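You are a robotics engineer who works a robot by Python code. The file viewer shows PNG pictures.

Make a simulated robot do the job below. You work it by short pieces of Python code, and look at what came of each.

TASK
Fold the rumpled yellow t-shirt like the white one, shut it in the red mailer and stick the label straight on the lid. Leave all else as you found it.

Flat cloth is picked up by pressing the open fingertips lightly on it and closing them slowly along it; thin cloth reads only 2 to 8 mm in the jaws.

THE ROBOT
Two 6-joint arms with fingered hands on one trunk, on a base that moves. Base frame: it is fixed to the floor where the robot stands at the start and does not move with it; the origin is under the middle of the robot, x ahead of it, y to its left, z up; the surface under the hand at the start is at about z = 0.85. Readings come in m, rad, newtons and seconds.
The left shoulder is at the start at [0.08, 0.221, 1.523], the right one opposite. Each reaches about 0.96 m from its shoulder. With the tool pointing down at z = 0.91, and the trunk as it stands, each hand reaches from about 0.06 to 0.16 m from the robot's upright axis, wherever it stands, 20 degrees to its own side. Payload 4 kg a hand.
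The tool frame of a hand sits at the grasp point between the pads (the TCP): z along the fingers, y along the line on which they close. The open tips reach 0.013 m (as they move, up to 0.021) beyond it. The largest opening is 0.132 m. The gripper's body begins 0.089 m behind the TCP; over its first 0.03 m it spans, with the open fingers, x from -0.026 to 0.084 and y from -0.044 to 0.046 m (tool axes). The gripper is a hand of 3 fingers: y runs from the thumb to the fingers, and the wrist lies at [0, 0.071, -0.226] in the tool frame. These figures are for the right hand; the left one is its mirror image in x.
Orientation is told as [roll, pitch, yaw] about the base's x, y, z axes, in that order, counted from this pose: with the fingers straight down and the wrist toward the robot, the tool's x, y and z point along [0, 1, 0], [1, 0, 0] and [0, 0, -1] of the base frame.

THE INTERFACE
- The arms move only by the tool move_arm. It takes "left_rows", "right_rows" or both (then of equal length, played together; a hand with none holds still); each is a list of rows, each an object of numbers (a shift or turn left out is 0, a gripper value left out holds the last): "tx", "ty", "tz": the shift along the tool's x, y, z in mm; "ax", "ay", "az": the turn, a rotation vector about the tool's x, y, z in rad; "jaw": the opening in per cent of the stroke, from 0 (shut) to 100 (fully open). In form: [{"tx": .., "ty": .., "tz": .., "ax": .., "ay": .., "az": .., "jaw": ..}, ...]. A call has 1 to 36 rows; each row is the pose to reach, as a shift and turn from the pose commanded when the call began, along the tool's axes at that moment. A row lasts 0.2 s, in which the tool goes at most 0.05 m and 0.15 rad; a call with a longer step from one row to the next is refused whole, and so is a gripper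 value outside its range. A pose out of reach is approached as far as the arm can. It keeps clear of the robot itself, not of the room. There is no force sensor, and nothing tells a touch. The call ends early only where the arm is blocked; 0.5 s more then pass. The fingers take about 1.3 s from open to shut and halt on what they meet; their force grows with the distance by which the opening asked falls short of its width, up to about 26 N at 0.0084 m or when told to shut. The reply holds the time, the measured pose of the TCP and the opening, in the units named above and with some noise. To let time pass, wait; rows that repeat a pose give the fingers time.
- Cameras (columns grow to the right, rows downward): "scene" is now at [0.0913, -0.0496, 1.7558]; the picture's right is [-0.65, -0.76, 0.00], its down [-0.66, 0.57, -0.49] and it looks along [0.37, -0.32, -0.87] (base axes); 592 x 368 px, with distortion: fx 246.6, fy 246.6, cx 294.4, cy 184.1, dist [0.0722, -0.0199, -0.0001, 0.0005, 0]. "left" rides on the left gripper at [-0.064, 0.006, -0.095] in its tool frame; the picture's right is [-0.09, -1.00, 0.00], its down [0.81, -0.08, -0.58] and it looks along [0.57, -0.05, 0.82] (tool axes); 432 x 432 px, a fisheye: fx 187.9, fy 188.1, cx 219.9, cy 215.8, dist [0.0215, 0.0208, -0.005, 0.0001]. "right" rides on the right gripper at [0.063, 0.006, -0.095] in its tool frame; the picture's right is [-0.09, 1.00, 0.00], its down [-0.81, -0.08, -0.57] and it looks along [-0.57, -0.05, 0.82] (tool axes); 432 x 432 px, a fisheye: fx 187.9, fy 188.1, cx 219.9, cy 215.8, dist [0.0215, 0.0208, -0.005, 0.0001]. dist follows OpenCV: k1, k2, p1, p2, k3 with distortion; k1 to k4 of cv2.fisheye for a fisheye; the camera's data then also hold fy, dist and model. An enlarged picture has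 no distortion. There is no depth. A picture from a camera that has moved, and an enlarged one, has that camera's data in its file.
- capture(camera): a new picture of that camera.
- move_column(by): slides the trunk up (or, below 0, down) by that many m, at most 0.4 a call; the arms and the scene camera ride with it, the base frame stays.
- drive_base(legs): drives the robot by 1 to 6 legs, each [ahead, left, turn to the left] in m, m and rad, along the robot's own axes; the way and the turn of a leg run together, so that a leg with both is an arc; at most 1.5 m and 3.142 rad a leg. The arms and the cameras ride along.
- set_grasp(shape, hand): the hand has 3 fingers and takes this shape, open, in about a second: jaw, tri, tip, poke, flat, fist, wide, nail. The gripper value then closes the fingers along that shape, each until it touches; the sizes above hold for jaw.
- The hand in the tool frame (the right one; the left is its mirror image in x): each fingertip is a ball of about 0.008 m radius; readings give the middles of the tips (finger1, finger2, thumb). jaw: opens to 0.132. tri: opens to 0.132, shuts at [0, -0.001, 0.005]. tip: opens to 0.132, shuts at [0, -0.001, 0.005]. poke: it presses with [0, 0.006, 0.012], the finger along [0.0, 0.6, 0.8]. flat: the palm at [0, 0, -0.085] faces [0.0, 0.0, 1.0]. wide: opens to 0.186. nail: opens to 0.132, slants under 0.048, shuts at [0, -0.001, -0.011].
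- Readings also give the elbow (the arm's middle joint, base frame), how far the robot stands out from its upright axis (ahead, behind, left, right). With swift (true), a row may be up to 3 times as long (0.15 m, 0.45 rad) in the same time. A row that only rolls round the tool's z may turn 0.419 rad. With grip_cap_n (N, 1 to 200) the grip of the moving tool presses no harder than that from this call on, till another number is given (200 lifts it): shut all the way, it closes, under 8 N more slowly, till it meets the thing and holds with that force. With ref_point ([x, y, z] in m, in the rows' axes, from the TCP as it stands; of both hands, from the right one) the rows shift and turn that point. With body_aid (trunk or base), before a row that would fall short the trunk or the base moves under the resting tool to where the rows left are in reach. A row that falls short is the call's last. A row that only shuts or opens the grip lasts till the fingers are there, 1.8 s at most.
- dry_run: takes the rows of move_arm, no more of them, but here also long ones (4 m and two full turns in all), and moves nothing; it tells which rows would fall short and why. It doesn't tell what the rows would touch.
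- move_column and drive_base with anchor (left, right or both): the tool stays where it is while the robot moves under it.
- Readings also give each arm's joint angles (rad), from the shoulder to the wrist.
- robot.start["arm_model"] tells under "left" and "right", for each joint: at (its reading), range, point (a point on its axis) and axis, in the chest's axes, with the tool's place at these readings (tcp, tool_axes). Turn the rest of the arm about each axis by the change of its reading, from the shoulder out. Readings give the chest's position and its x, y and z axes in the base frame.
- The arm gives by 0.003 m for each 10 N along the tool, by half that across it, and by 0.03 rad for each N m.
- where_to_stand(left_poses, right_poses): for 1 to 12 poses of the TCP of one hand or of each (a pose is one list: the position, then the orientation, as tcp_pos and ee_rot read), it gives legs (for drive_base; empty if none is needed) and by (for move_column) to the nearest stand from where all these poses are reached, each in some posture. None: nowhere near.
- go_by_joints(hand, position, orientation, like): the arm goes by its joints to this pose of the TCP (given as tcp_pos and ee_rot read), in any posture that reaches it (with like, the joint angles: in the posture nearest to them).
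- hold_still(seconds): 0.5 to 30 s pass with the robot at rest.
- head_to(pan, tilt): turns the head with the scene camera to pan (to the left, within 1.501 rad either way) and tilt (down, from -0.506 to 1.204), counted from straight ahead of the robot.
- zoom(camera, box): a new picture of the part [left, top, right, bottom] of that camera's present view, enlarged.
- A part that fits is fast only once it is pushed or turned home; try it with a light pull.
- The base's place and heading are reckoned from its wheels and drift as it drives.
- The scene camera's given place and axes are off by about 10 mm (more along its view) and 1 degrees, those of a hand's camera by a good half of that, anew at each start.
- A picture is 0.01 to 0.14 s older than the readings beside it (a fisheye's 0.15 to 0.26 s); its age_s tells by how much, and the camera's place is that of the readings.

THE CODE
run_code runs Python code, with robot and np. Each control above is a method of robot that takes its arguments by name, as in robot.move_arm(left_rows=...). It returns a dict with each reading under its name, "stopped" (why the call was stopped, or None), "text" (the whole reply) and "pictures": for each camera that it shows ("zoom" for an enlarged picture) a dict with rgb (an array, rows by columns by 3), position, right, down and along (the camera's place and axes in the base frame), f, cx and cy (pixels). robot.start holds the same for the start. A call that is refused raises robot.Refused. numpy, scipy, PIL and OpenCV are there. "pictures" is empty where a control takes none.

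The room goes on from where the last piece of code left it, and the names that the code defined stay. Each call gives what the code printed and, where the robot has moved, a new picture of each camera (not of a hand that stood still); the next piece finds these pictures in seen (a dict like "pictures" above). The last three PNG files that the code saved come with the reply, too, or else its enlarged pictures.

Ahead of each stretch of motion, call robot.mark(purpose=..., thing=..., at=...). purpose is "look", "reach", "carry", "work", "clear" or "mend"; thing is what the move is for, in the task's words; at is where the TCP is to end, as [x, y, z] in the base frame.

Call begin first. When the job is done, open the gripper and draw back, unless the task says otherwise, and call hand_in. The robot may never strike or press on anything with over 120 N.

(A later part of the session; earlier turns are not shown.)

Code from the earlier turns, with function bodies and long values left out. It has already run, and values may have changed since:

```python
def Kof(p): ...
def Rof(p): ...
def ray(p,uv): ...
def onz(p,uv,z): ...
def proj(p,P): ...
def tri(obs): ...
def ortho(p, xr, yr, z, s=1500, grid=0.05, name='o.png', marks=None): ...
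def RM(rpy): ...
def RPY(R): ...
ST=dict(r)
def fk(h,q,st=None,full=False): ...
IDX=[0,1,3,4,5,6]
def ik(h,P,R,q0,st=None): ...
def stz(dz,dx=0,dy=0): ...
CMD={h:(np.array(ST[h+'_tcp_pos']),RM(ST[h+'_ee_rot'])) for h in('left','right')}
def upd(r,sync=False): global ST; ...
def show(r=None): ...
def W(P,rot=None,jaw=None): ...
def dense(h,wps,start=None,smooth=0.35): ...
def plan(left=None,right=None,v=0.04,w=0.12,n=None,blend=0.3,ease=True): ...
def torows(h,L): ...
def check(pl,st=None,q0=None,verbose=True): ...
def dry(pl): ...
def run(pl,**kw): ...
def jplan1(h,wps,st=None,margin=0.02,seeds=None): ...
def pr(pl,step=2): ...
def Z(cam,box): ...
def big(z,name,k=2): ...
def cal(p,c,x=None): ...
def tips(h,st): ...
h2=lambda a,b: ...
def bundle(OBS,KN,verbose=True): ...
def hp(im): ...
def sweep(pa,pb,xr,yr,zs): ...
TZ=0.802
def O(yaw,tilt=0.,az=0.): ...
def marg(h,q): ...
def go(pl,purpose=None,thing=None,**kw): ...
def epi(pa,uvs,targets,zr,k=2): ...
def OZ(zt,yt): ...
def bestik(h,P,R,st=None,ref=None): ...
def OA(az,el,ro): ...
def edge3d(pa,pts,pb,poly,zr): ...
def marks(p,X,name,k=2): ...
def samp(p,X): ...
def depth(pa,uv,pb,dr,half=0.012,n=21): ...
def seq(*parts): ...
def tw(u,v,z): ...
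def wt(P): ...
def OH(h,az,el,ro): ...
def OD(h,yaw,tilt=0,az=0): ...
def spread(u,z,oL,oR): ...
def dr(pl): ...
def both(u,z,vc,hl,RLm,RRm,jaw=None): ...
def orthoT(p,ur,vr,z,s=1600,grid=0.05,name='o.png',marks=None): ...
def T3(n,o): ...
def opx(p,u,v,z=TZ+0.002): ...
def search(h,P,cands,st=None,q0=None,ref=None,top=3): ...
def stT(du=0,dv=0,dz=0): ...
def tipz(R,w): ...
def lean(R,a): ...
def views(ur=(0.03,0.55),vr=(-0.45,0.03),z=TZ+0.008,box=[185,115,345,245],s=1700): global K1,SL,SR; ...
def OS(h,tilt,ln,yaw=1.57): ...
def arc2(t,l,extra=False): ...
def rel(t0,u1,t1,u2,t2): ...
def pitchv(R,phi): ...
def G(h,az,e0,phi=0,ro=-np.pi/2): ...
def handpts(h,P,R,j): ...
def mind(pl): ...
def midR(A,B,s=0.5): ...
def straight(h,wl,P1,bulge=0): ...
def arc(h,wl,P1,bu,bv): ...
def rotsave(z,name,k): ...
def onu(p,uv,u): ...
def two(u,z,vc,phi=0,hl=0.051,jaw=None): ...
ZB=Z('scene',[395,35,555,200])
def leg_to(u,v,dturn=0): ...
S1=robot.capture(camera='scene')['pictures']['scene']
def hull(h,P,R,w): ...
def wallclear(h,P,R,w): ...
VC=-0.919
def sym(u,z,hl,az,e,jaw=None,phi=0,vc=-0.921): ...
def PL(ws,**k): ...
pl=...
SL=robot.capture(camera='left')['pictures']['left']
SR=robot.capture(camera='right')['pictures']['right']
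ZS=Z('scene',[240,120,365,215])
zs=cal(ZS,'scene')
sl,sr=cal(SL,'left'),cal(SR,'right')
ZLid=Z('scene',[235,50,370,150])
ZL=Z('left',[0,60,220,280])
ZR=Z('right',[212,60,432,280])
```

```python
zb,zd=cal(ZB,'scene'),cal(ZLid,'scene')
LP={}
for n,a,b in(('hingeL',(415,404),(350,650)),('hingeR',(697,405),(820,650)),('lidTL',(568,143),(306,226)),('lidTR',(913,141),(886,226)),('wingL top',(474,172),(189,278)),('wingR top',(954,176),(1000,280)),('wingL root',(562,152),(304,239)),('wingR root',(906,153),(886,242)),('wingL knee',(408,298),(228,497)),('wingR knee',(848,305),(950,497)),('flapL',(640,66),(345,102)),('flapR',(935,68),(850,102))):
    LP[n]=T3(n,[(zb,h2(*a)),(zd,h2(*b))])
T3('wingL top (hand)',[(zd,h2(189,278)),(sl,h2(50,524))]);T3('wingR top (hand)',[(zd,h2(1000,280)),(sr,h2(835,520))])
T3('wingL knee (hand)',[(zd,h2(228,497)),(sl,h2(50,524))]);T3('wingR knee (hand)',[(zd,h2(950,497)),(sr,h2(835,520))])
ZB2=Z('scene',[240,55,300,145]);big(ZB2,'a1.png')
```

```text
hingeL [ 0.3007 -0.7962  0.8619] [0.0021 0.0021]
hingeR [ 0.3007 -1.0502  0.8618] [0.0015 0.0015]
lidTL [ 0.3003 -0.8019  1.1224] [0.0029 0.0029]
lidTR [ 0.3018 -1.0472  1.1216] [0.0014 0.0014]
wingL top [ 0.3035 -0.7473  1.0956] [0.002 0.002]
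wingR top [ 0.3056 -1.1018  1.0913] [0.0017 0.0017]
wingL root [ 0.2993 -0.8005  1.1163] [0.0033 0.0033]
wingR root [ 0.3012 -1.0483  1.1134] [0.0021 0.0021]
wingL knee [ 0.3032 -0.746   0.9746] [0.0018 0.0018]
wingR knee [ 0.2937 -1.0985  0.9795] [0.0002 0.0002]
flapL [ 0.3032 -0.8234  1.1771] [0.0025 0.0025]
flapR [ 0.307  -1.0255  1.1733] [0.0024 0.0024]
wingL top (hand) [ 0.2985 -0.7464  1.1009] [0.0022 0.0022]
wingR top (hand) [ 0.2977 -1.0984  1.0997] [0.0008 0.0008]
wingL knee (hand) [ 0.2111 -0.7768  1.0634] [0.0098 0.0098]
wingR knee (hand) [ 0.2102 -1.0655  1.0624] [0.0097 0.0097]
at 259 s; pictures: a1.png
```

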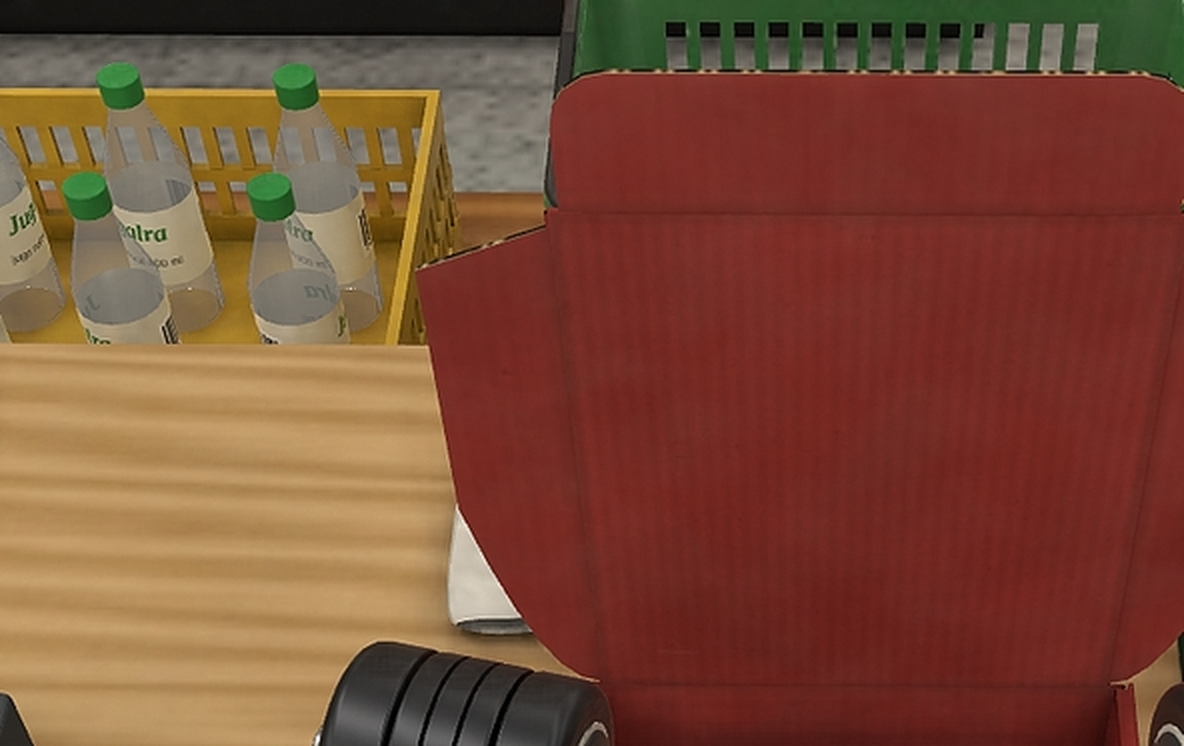

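```python
print('board bottom-left',wt(np.ravel(onz(zd,h2(946,574),0.85))).round(3))
T3('board TL',[(cal(S1,'scene'),h2(719,88)),(zb,h2(884,-25))]) if False else None
orthoV=None
def onplane_u(p,uv,u): return onu(p,uv,u)
for n,uv in(('creaseL top',(317,227)),('creaseL mid',(331,430)),('creaseR top',(878,228)),('creaseR mid',(852,430)),('hingeL',(350,650)),('hingeR',(820,650)),('wL',(189,278)),('wR',(1000,280)),('kL',(228,497)),('kR',(950,497)),('e1',(262,560)),('e2',(290,603)),('e3',(320,634)),('flap top',(600,102)),('flapcrease',(600,228)),('flap l',(310,140)),('flap r',(886,140))):
    print(n,onu(zd,h2(*uv),0.2985).round(4))
UH,ZH,VB=0.300,0.864,-0.9225
def wingpose(th,r,psi,jaw=None,z=1.04,el=-0.3,hw=0.123):
    out=[]
    for h,s in(('left',1),('right',-1)):
        R=OH(h,psi,el,0);out.append(W(tw(UH-r*np.sin(th),VB+s*(hw+r*np.cos(th)),z)-0.004*R[:,2],R,jaw))
    return tuple(out)
for args in((0,0.085,0.8),(0,0.02,0.8),(0.9,0.02,0.4),(1.85,0.02,-0.35)):
    a,b=wingpose(*args);o=[]
    for h,w,ref in(('left',a,[0,0.4,0,1.7,0.5,-1.2,1.2]),('right',b,[0,0.4,0,1.7,0.5,-1.2,1.2])):
        q,e=bestik(h,w[0],w[1],ref=ref);o.append('%.3f %s'%(e,q[IDX].round(2)))
    print(args,*o)
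```

```text
board bottom-left [ 0.37  -1.128  0.85 ]
creaseL top [ 0.2985 -0.8068  1.1267]
creaseL mid [ 0.2985 -0.8017  1.018 ]
creaseR top [ 0.2985 -1.043   1.1248]
creaseR mid [ 0.2985 -1.0465  1.0167]
hingeL [ 0.2985 -0.7966  0.8674]
hingeR [ 0.2985 -1.0494  0.8664]
wL [ 0.2985 -0.7486  1.102 ]
wR [ 0.2985 -1.0994  1.0988]
kL [ 0.2985 -0.747   0.9766]
kR [ 0.2985 -1.0998  0.9748]
e1 [ 0.2985 -0.758   0.9341]
e2 [ 0.2985 -0.7686  0.9032]
e3 [ 0.2985 -0.7818  0.8798]
flap top [ 0.2985 -0.925   1.1823]
flapcrease [ 0.2985 -0.9261  1.1255]
flap l [ 0.2985 -0.8083  1.1667]
flap r [ 0.2985 -1.0404  1.1651]
(0, 0.085, 0.8) 0.000 [ 0.28  0.83  0.69  1.33 -1.79  0.1 ] 0.000 [ 0.33  0.89  0.58  1.31 -1.82  0.04]
(0, 0.02, 0.8) 0.000 [ 0.18  0.76  0.83  1.34 -1.7   0.19] 0.000 [ 0.23  0.79  0.78  1.34 -1.74  0.15]
(0.9, 0.02, 0.4) 0.000 [ 0.09  0.43  1.39  1.25 -1.29  0.53] 0.000 [ 0.15  0.44  1.37  1.27 -1.34  0.51]
(1.85, 0.02, -0.35) 0.000 [-0.26  0.31  1.57  0.2  -0.55  1.57] 0.000 [-0.2   0.29  1.6   0.3  -0.57  1.47]
at 259 s; pictures: none, as the robot has not moved
```

```python
UH,ZH,VB=0.2995,0.865,-0.9235
def wingpose(th,r,psi,jaw=None,z=1.04,el=-0.3,hw=0.1215):
    out=[]
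    for h,s in(('left',1),('right',-1)):
        R=OH(h,psi,el,0);out.append(W(tw(UH-r*np.sin(th),VB+s*(hw+r*np.cos(th)),z)-0.004*R[:,2],R,jaw))
    return tuple(out)
def symo(u,hl,z,az,el,ro,jaw=None): return W(tw(u,VB+hl,z),OH('left',az,el,ro),jaw),W(tw(u,VB-hl,z),OH('right',az,el,ro),jaw)
pl=plan(**PL([symo(0.185,0.175,0.995,0.4,-0.5,-0.8,36),symo(0.255,0.215,1.035,0.68,-0.33,-0.15,33),wingpose(0,0.078,0.8,33)],v=0.035,w=0.13))
print(min(mind(pl)))
r=go(pl,'reach','side wings of the red mailer lid')
SL=robot.capture(camera='left')['pictures']['left'];SR=robot.capture(camera='right')['pictures']['right']
X=np.array([tw(UH,VB+s*w,z) for s in(1,-1) for w,z in((0.1215,1.04),(0.176,1.04),(0.176,1.1),(0.176,0.976))])
marks(cal(SL,'left'),X,'l.png');marks(cal(SR,'right'),X,'r.png')
ZS=Z('scene',[215,50,390,160]);big(ZS,'s0.png')
```

```text
0.111
left rows 14 max err 0.0000 at 11 qmin [-0.23  0.23  0.    0.73  0.02 -1.86  0.1 ] qmax [ 0.28  0.82  0.    1.78  1.33 -1.76  0.25]
right rows 14 max err 0.0000 at 1 qmin [-0.17  0.21  0.    0.62  0.03 -1.87  0.04] qmax [ 0.33  0.87  0.    1.79  1.32 -1.8   0.21]
t 263.5 stopped None base [-0.2261, -0.2362, -0.078] chest z 1.384
  left [0.5818, -0.1144, 1.0412] [-1.27, -0.004, 0.691] w 0.0442 q [0.272, 0.778, 0.0, 0.803, 1.337, -1.787, 0.15]
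  right [0.5508, -0.5181, 1.0405] [1.27, 0.0, -0.851] w 0.0449 q [0.319, 0.829, 0.0, 0.712, 1.328, -1.822, 0.101]
at 264 s; pictures: scene, right, left, l.png, r.png, s0.png
```

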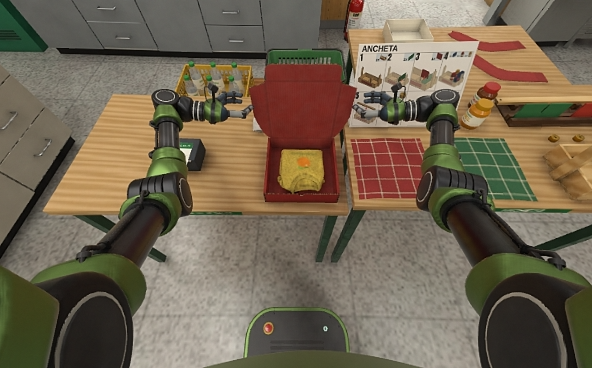

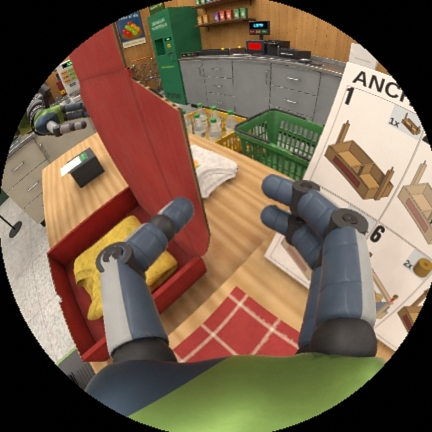

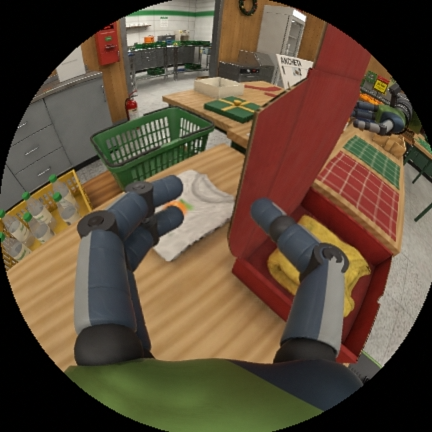

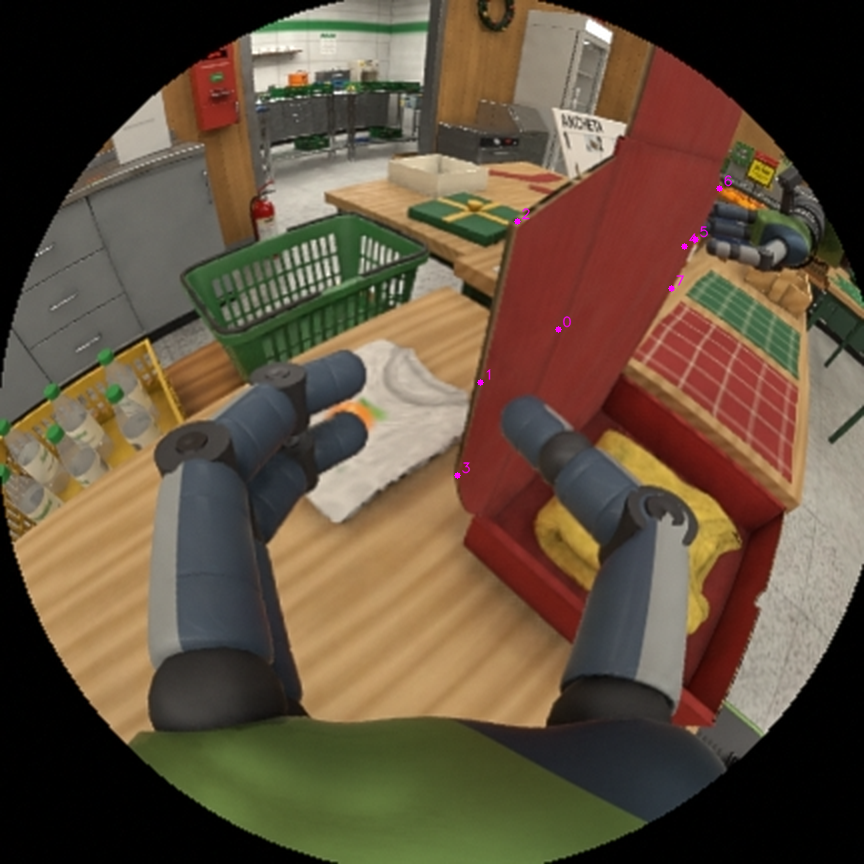

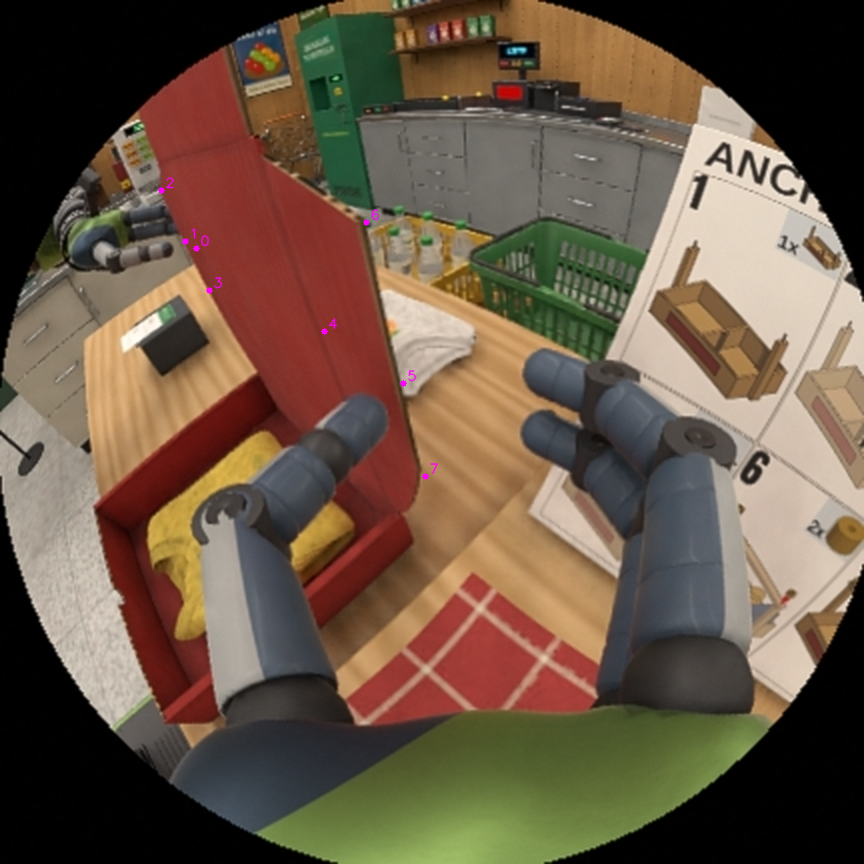

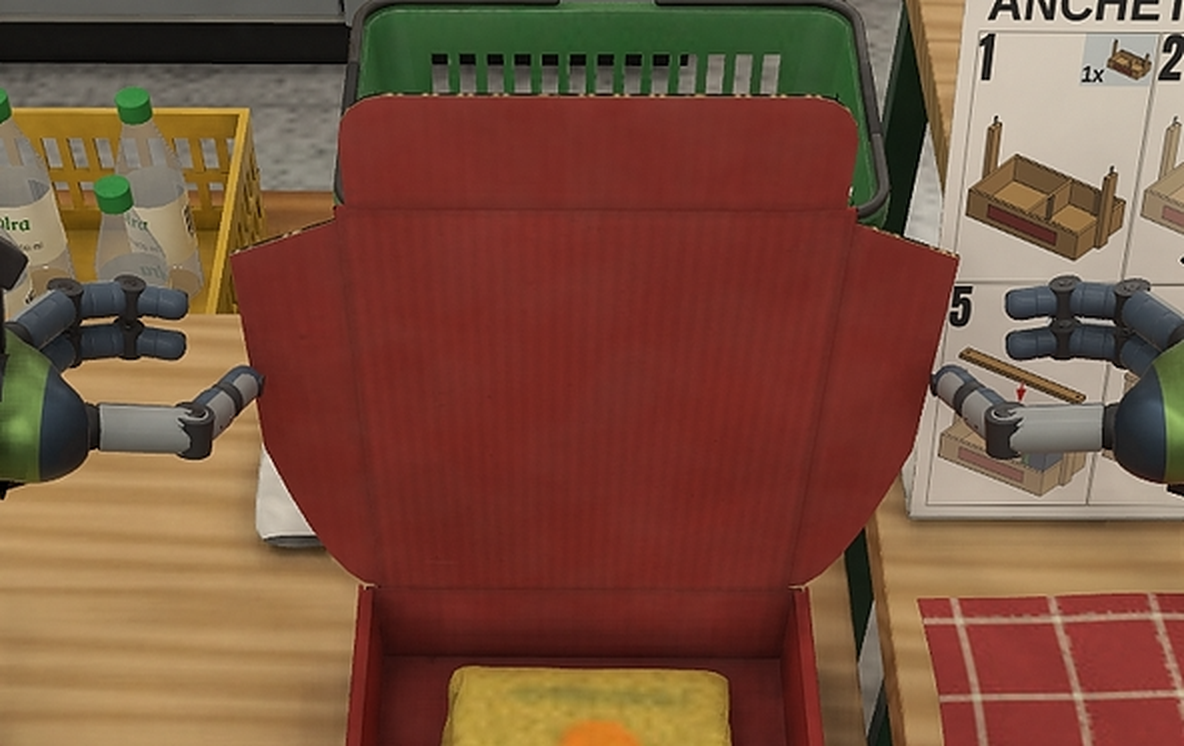

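```python
pl=seq(PL([wingpose(0,0.022,0.8,33)],v=0.014),PL([wingpose(0.1,0.022,0.8,12),wingpose(0.55,0.022,0.75,0)],n=7,ease=False))
r=go(pl,'work','side wings of the red mailer lid',grip_cap_n=10)
SL=robot.capture(camera='left')['pictures']['left'];SR=robot.capture(camera='right')['pictures']['right'];big(SL,'l.png');big(SR,'r.png')
ZS=Z('scene',[215,50,390,160]);big(ZS,'s0.png')
for h in('left','right'): print((wt(ST[h+'_tcp_pos'])-wt(CMD[h][0])).round(4))
```

```text
left rows 14 max err 0.0000 at 0 qmin [ 0.18  0.66  0.    0.75  1.33 -1.78  0.13] qmax [ 0.27  0.81  0.    1.02  1.35 -1.67  0.28]
right rows 14 max err 0.0000 at 6 qmin [ 0.22  0.68  0.    0.66  1.32 -1.81  0.08] qmax [ 0.31  0.85  0.    0.98  1.35 -1.71  0.25]
t 267.0 stopped None base [-0.2261, -0.2362, -0.078] chest z 1.384
  left [0.5661, -0.1716, 1.0411] [-1.268, -0.003, 0.737] w 0.0121 q [0.176, 0.644, 0.0, 1.049, 1.347, -1.676, 0.295]
  right [0.5429, -0.4583, 1.0398] [1.268, 0.0, -0.897] w 0.009 q [0.23, 0.667, 0.0, 1.007, 1.353, -1.724, 0.267]
[-0.0008  0.0003 -0.0001]
[-0.001  -0.0016 -0.0014]
at 267 s; pictures: scene, right, left, l.png, r.png, s0.png
```

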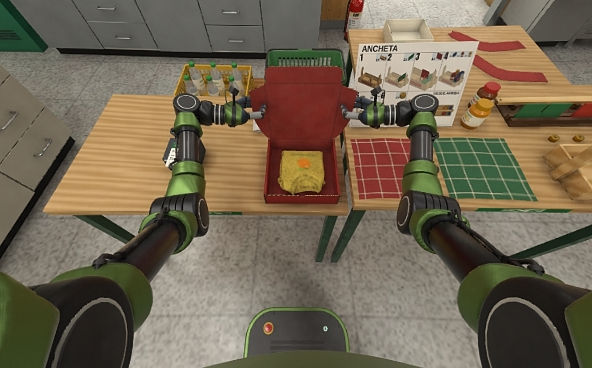

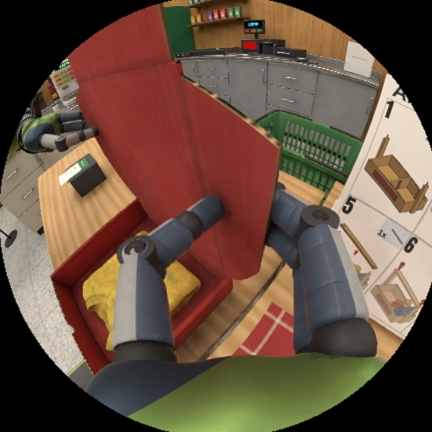

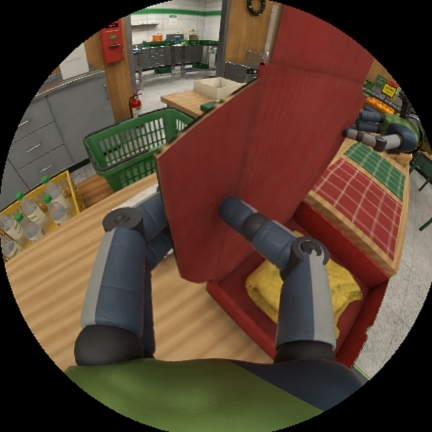

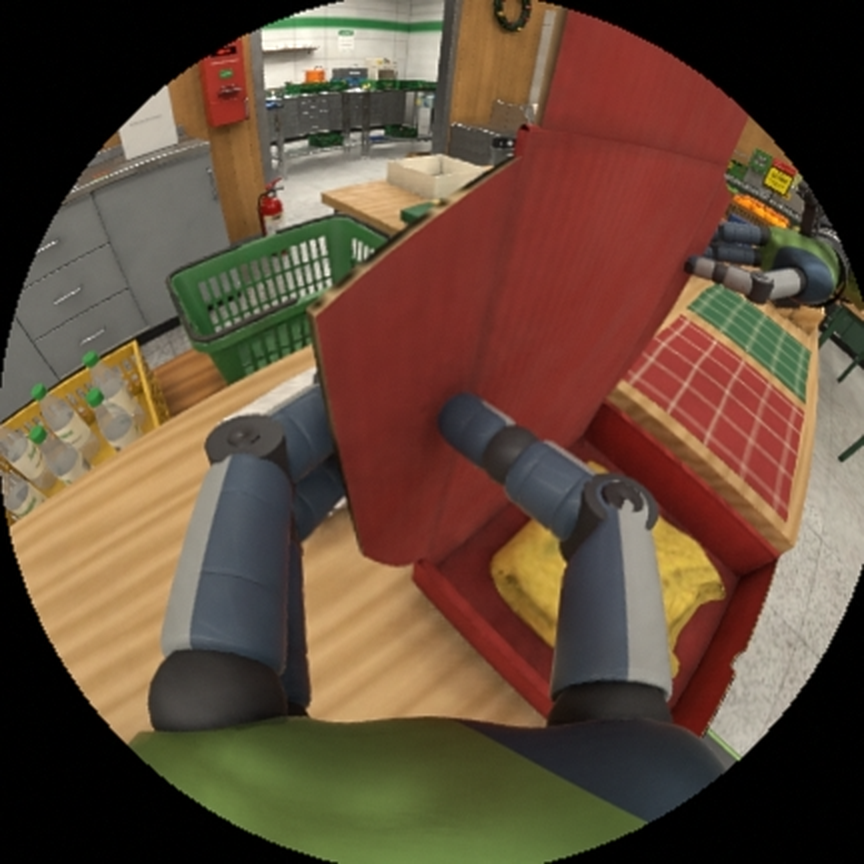

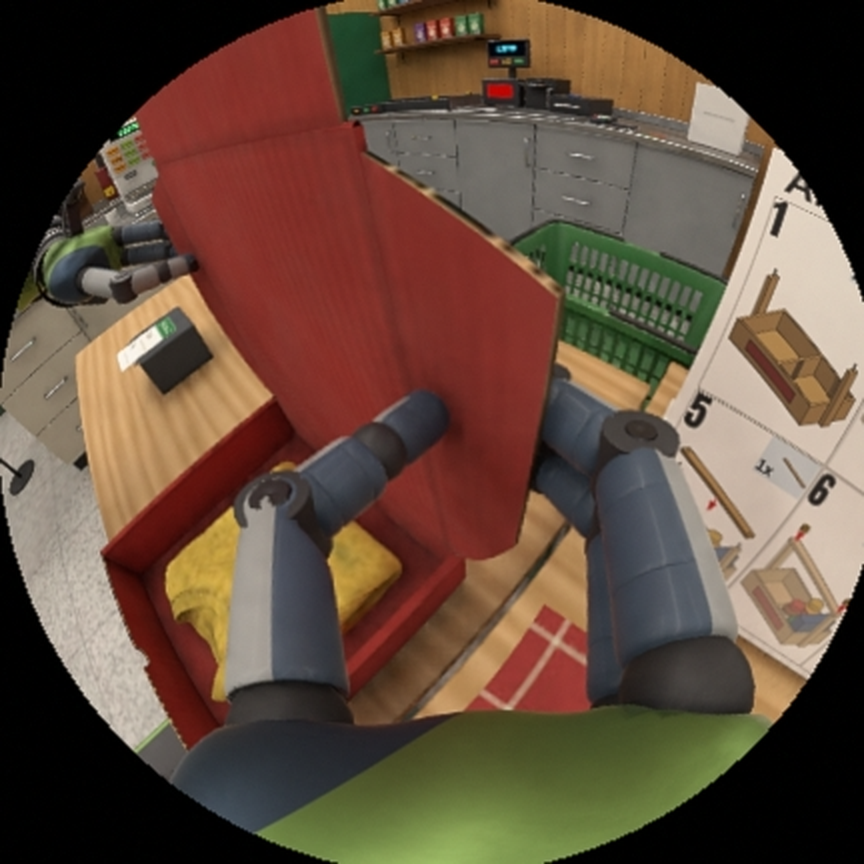

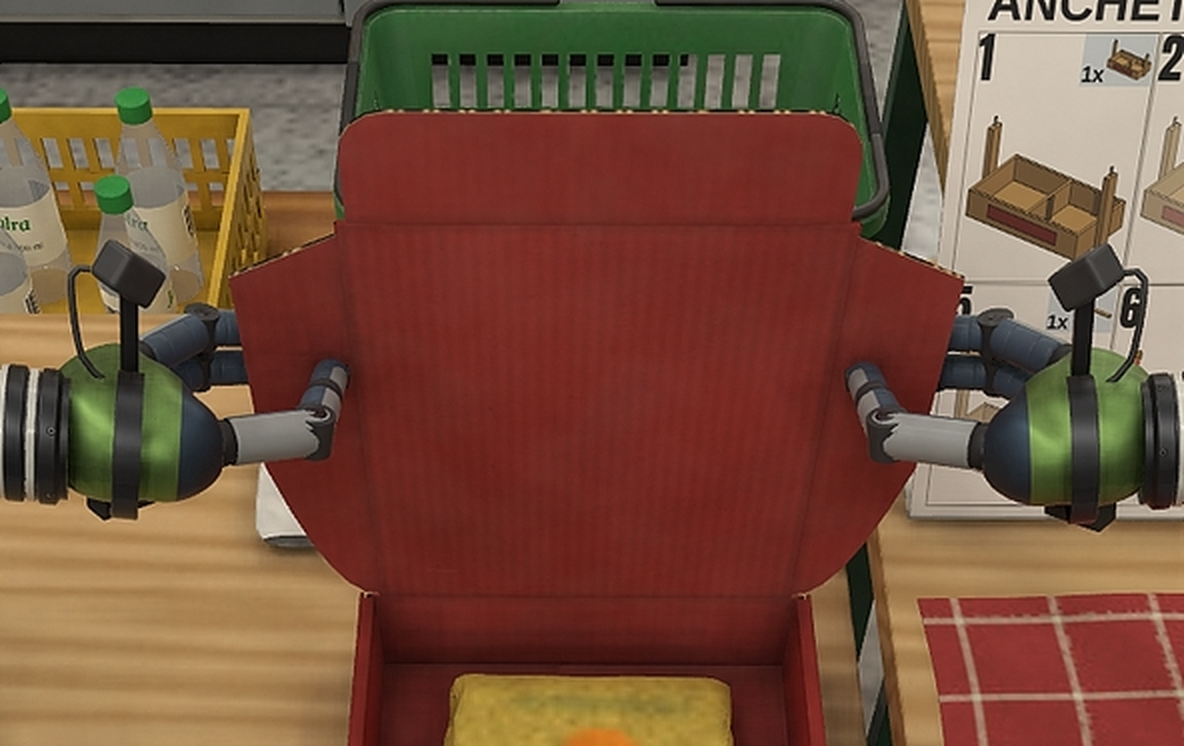

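```python
zs=cal(ZS,'scene');sl,sr=cal(SL,'left'),cal(SR,'right')
a=T3('wingL top',[(zs,h2(230,276)),(sl,h2(314,312))]);b=T3('wingR top',[(zs,h2(964,280)),(sr,h2(561,290))])
c=T3('lidTL',[(zs,h2(334,223)),(sl,h2(523,127))]);d=T3('lidTR',[(zs,h2(860,223)),(sr,h2(360,123))])
T3('wall FL outer',[(zs,h2(361,594)),(sl,h2(417,562))]);T3('wall FR outer',[(zs,h2(818,596)),(sr,h2(464,560))])
ZF=Z('scene',[240,130,365,215]);zf=cal(ZF,'scene');big(ZF,'a1.png')
print(ST['left_fingertips'],ST['right_fingertips'])
for h in('left','right'): print(wt(np.array(ST[h+'_tcp_pos'])+np.array(ST[h+'_fingertips'])@RM(ST[h+'_ee_rot']).T).round(4))
```

```text
wingL top [ 0.289  -0.7481  1.095 ] [0.0014 0.0014]
wingR top [ 0.2779 -1.0991  1.1024] [0.0011 0.0011]
lidTL [ 0.2909 -0.8016  1.1239] [0.0004 0.0004]
lidTR [ 0.2876 -1.0471  1.1253] [0.0001 0.0001]
wall FL outer [ 0.2923 -0.7878  0.8677] [0.0006 0.0006]
wall FR outer [ 0.2899 -1.0593  0.8698] [0.0021 0.0021]
[[-0.0119, 0.0081, 0.0023], [0.0119, 0.0137, 0.0039], [0.0003, -0.0102, 0.0013]] [[0.0124, 0.0075, 0.003], [-0.0118, 0.0119, 0.0046], [0.0004, -0.0119, 0.002]]
[[ 0.2941 -0.7784  1.0518]
 [ 0.2939 -0.7705  1.0286]
 [ 0.2782 -0.7886  1.0404]]
[[ 0.2941 -1.069   1.0507]
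 [ 0.2929 -1.0761  1.0272]
 [ 0.2775 -1.0579  1.0396]]
at 267 s; pictures: a1.png
```

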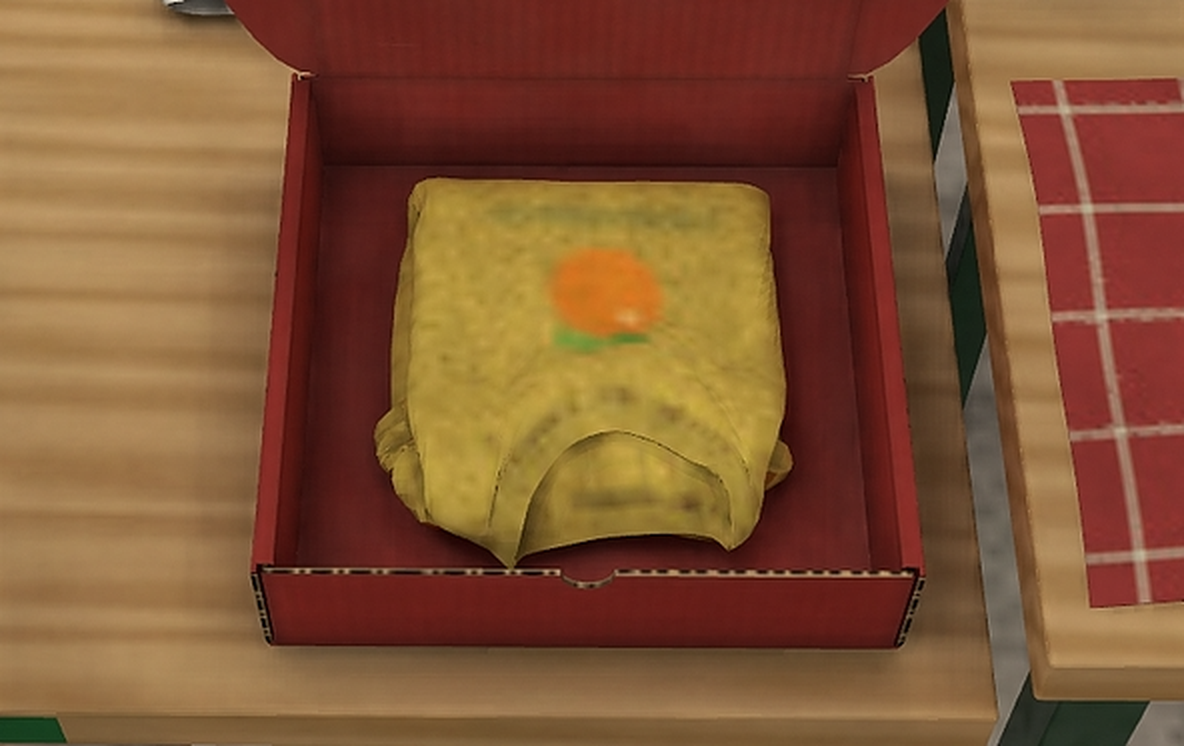

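```python
def wp(th,psi,uh,r=0.021,jaw=None,z=1.04,el=-0.3,hw=0.1215):
    out=[]
    for h,s in(('left',1),('right',-1)):
        R=OH(h,psi,el,0);out.append(W(tw(uh-r*np.sin(th),VB+s*(hw+r*np.cos(th)),z)-0.003*R[:,2],R,jaw))
    return tuple(out)
pl=plan(**PL([wp(0.35,0.52,0.293),wp(0.62,0.3,0.297),wp(0.9,0.1,0.299)],v=0.01,w=0.07,blend=0.1))
r=go(pl,'work','side wings of the red mailer lid',grip_cap_n=14)
SL=robot.capture(camera='left')['pictures']['left'];SR=robot.capture(camera='right')['pictures']['right'];big(SL,'l.png');big(SR,'r.png')
ZS=Z('scene',[215,50,390,210]);big(ZS,'s0.png')
for h in('left','right'): print((wt(ST[h+'_tcp_pos'])-wt(CMD[h][0])).round(4))
```

```text
left rows 12 max err 0.0000 at 1 qmin [-0.02  0.32  0.    1.04  1.03 -1.65  0.29] qmax [ 0.17  0.64  0.    1.56  1.35 -0.96  0.77]
right rows 12 max err 0.0000 at 1 qmin [ 0.04  0.32  0.    1.    1.07 -1.7   0.27] qmax [ 0.22  0.67  0.    1.56  1.35 -1.01  0.74]
t 270.1 stopped None base [-0.2261, -0.2361, -0.078] chest z 1.3849
  left [0.5605, -0.1794, 1.0409] [-1.264, -0.007, 1.391] w 0.0081 q [-0.019, 0.311, 0.0, 1.581, 1.016, -0.965, 0.785]
  right [0.5383, -0.4506, 1.0409] [1.269, -0.002, -1.55] w 0.0082 q [0.047, 0.309, 0.0, 1.581, 1.063, -1.018, 0.745]
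[-0.0003  0.0001  0.    ]
[-0.0007 -0.0024  0.    ]
at 270 s; pictures: scene, right, left, l.png, r.png, s0.png
```

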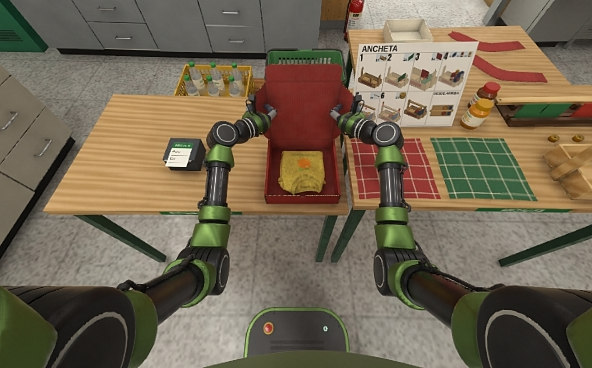

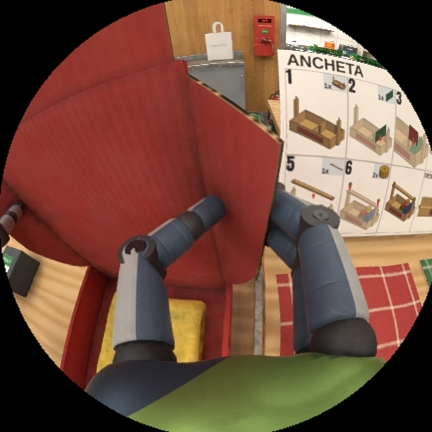

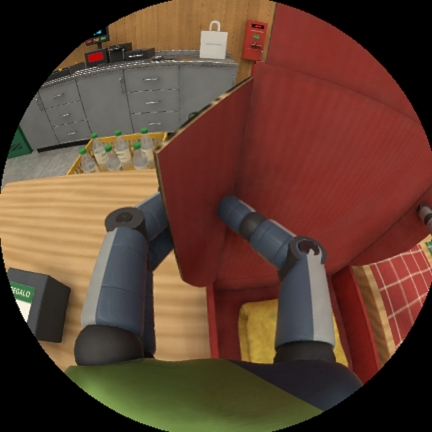

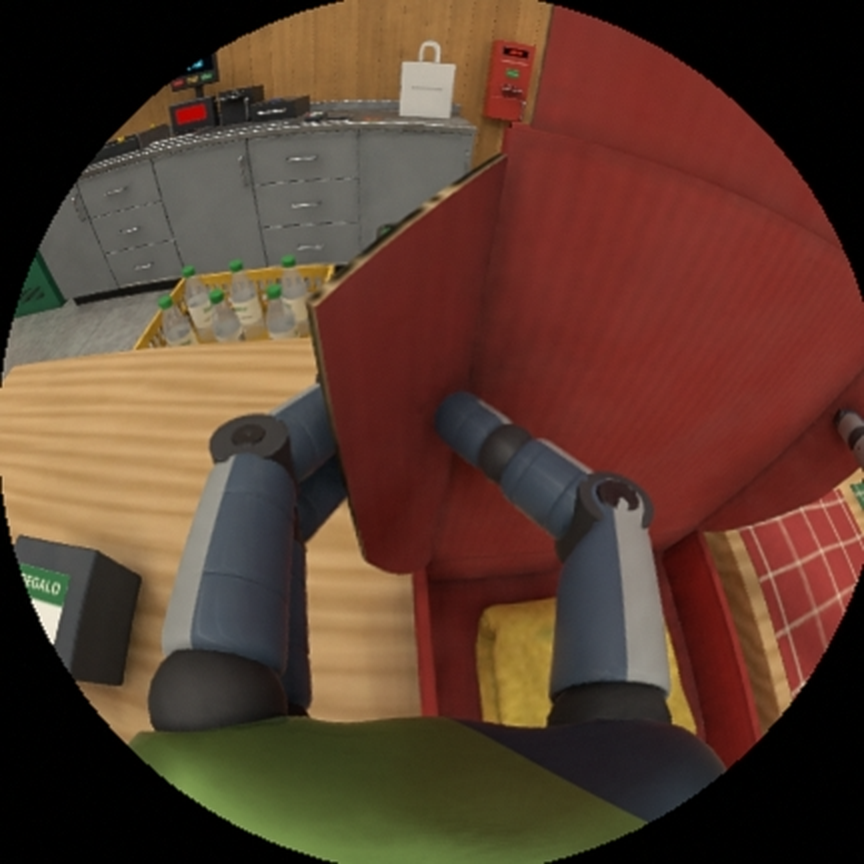

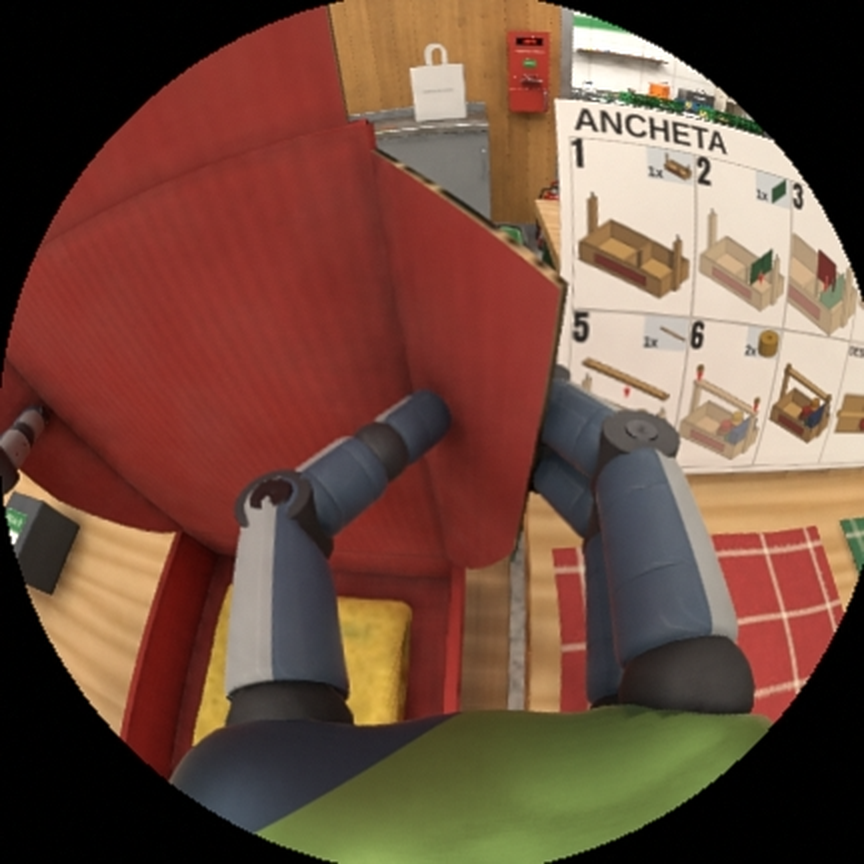

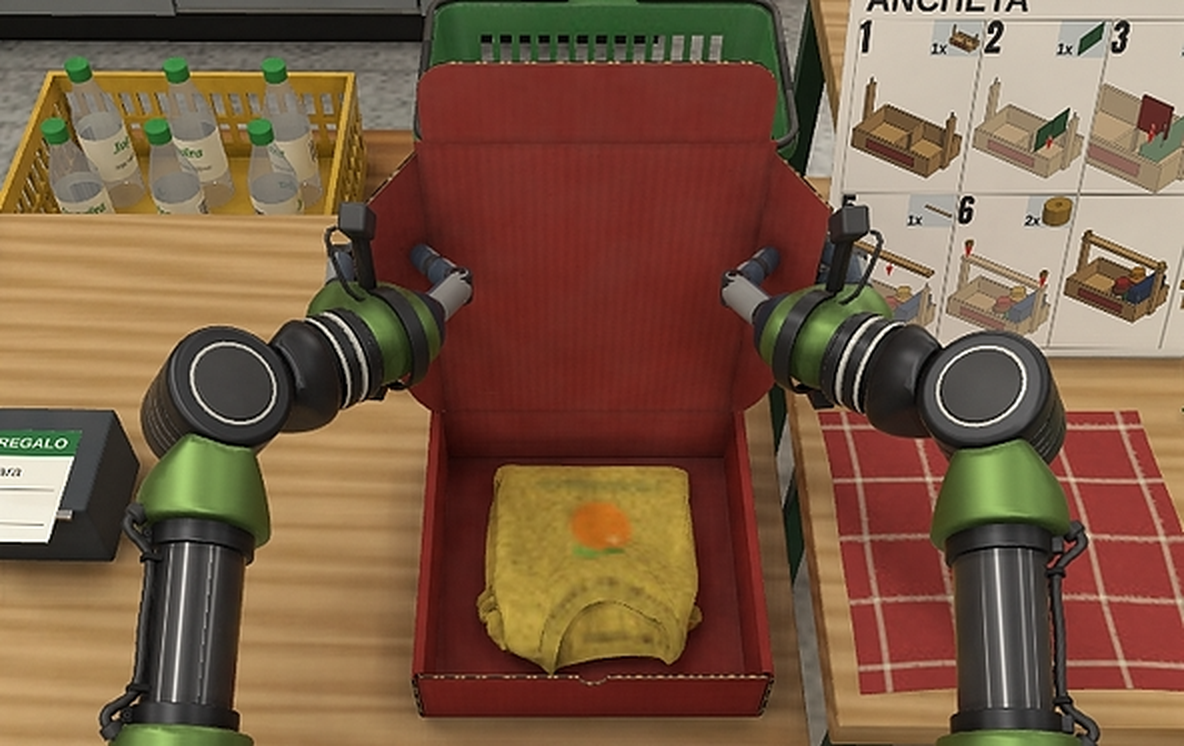

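```python
zs=cal(ZS,'scene');sl,sr=cal(SL,'left'),cal(SR,'right')
c=T3('lidTL',[(zs,h2(415,141)),(sl,h2(511,123))]);d=T3('lidTR',[(zs,h2(777,141)),(sr,h2(372,121))])
a=T3('wingL top',[(zs,h2(362,207)),(sl,h2(311,299))]);b=T3('wingR top',[(zs,h2(832,212)),(sr,h2(563,283))])
for n,uv,z in(('NL top',(413,674),0.865),('NR top',(773,677),0.865),('NL bot',(421,716),TZ),('NR bot',(763,717),TZ)): print(n,wt(np.ravel(onz(zs,h2(*uv),z))).round(4))
pl=plan(**PL([wp(1.2,-0.15,0.299),wp(1.55,-0.38,0.299),wp(1.9,-0.5,0.299)],v=0.005,w=0.07,blend=0.1))
check(pl);print(dr(pl),min(mind(pl)))
```

```text
lidTL [ 0.3027 -0.801   1.1244] [0.0009 0.0009]
lidTR [ 0.2962 -1.0471  1.1267] [0.0002 0.0002]
wingL top [ 0.264  -0.7629  1.0987] [0.0028 0.0028]
wingR top [ 0.2381 -1.0785  1.1154] [0.001 0.001]
NL top [ 0.031 -0.79   0.865]
NR top [ 0.0286 -1.0586  0.865 ]
NL bot [ 0.0283 -0.7894  0.802 ]
NR bot [ 0.0277 -1.06    0.802 ]
left rows 11 max err 0.0000 at 9 qmin [-0.34  0.28  0.    1.52 -0.22 -0.94  0.79] qmax [-0.03  0.34  0.    1.61  1.01 -0.53  1.98]
right rows 11 max err 0.0000 at 9 qmin [-0.27  0.27  0.    1.56 -0.1  -0.99  0.75] qmax [ 0.04  0.32  0.    1.63  1.06 -0.54  1.87]
every row is in reach
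left  0.082
at 270 s; pictures: scene
```

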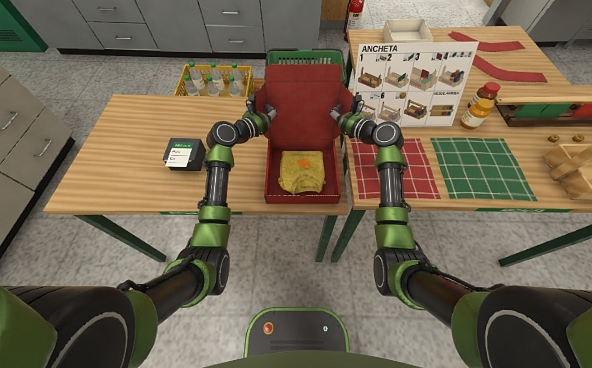

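```python
pl=plan(**PL([wp(1.2,-0.15,0.296),wp(1.55,-0.36,0.294),wp(1.9,-0.46,0.293)],v=0.004,w=0.07,blend=0.1))
r=go(pl,'work','side wings of the red mailer lid',grip_cap_n=12)
SL=robot.capture(camera='left')['pictures']['left'];SR=robot.capture(camera='right')['pictures']['right'];big(SL,'l.png');big(SR,'r.png')
ZS=Z('scene',[215,50,390,210]);big(ZS,'s0.png')
for h in('left','right'): print((wt(ST[h+'_tcp_pos'])-wt(CMD[h][0])).round(4))
```

```text
left rows 11 max err 0.0000 at 8 qmin [-0.32  0.27  0.    1.56 -0.12 -0.94  0.79] qmax [-0.03  0.32  0.    1.62  1.01 -0.54  1.88]
right rows 11 max err 0.0000 at 8 qmin [-0.26  0.26  0.    1.56  0.   -0.99  0.75] qmax [ 0.04  0.31  0.    1.64  1.06 -0.55  1.77]
t 273.0 stopped None base [-0.2261, -0.2362, -0.078] chest z 1.3848
  left [0.5504, -0.2005, 1.0402] [-1.272, -0.005, 1.951] w 0.0079 q [-0.323, 0.305, 0.0, 1.583, -0.12, -0.55, 1.88]
  right [0.5315, -0.4306, 1.0403] [1.277, 0.0, -2.11] w 0.0064 q [-0.257, 0.278, 0.0, 1.62, 0.005, -0.548, 1.759]
[ 0.0005 -0.0004 -0.0007]
[ 0.     -0.0044 -0.0006]
at 273 s; pictures: scene, right, left, l.png, r.png, s0.png
```

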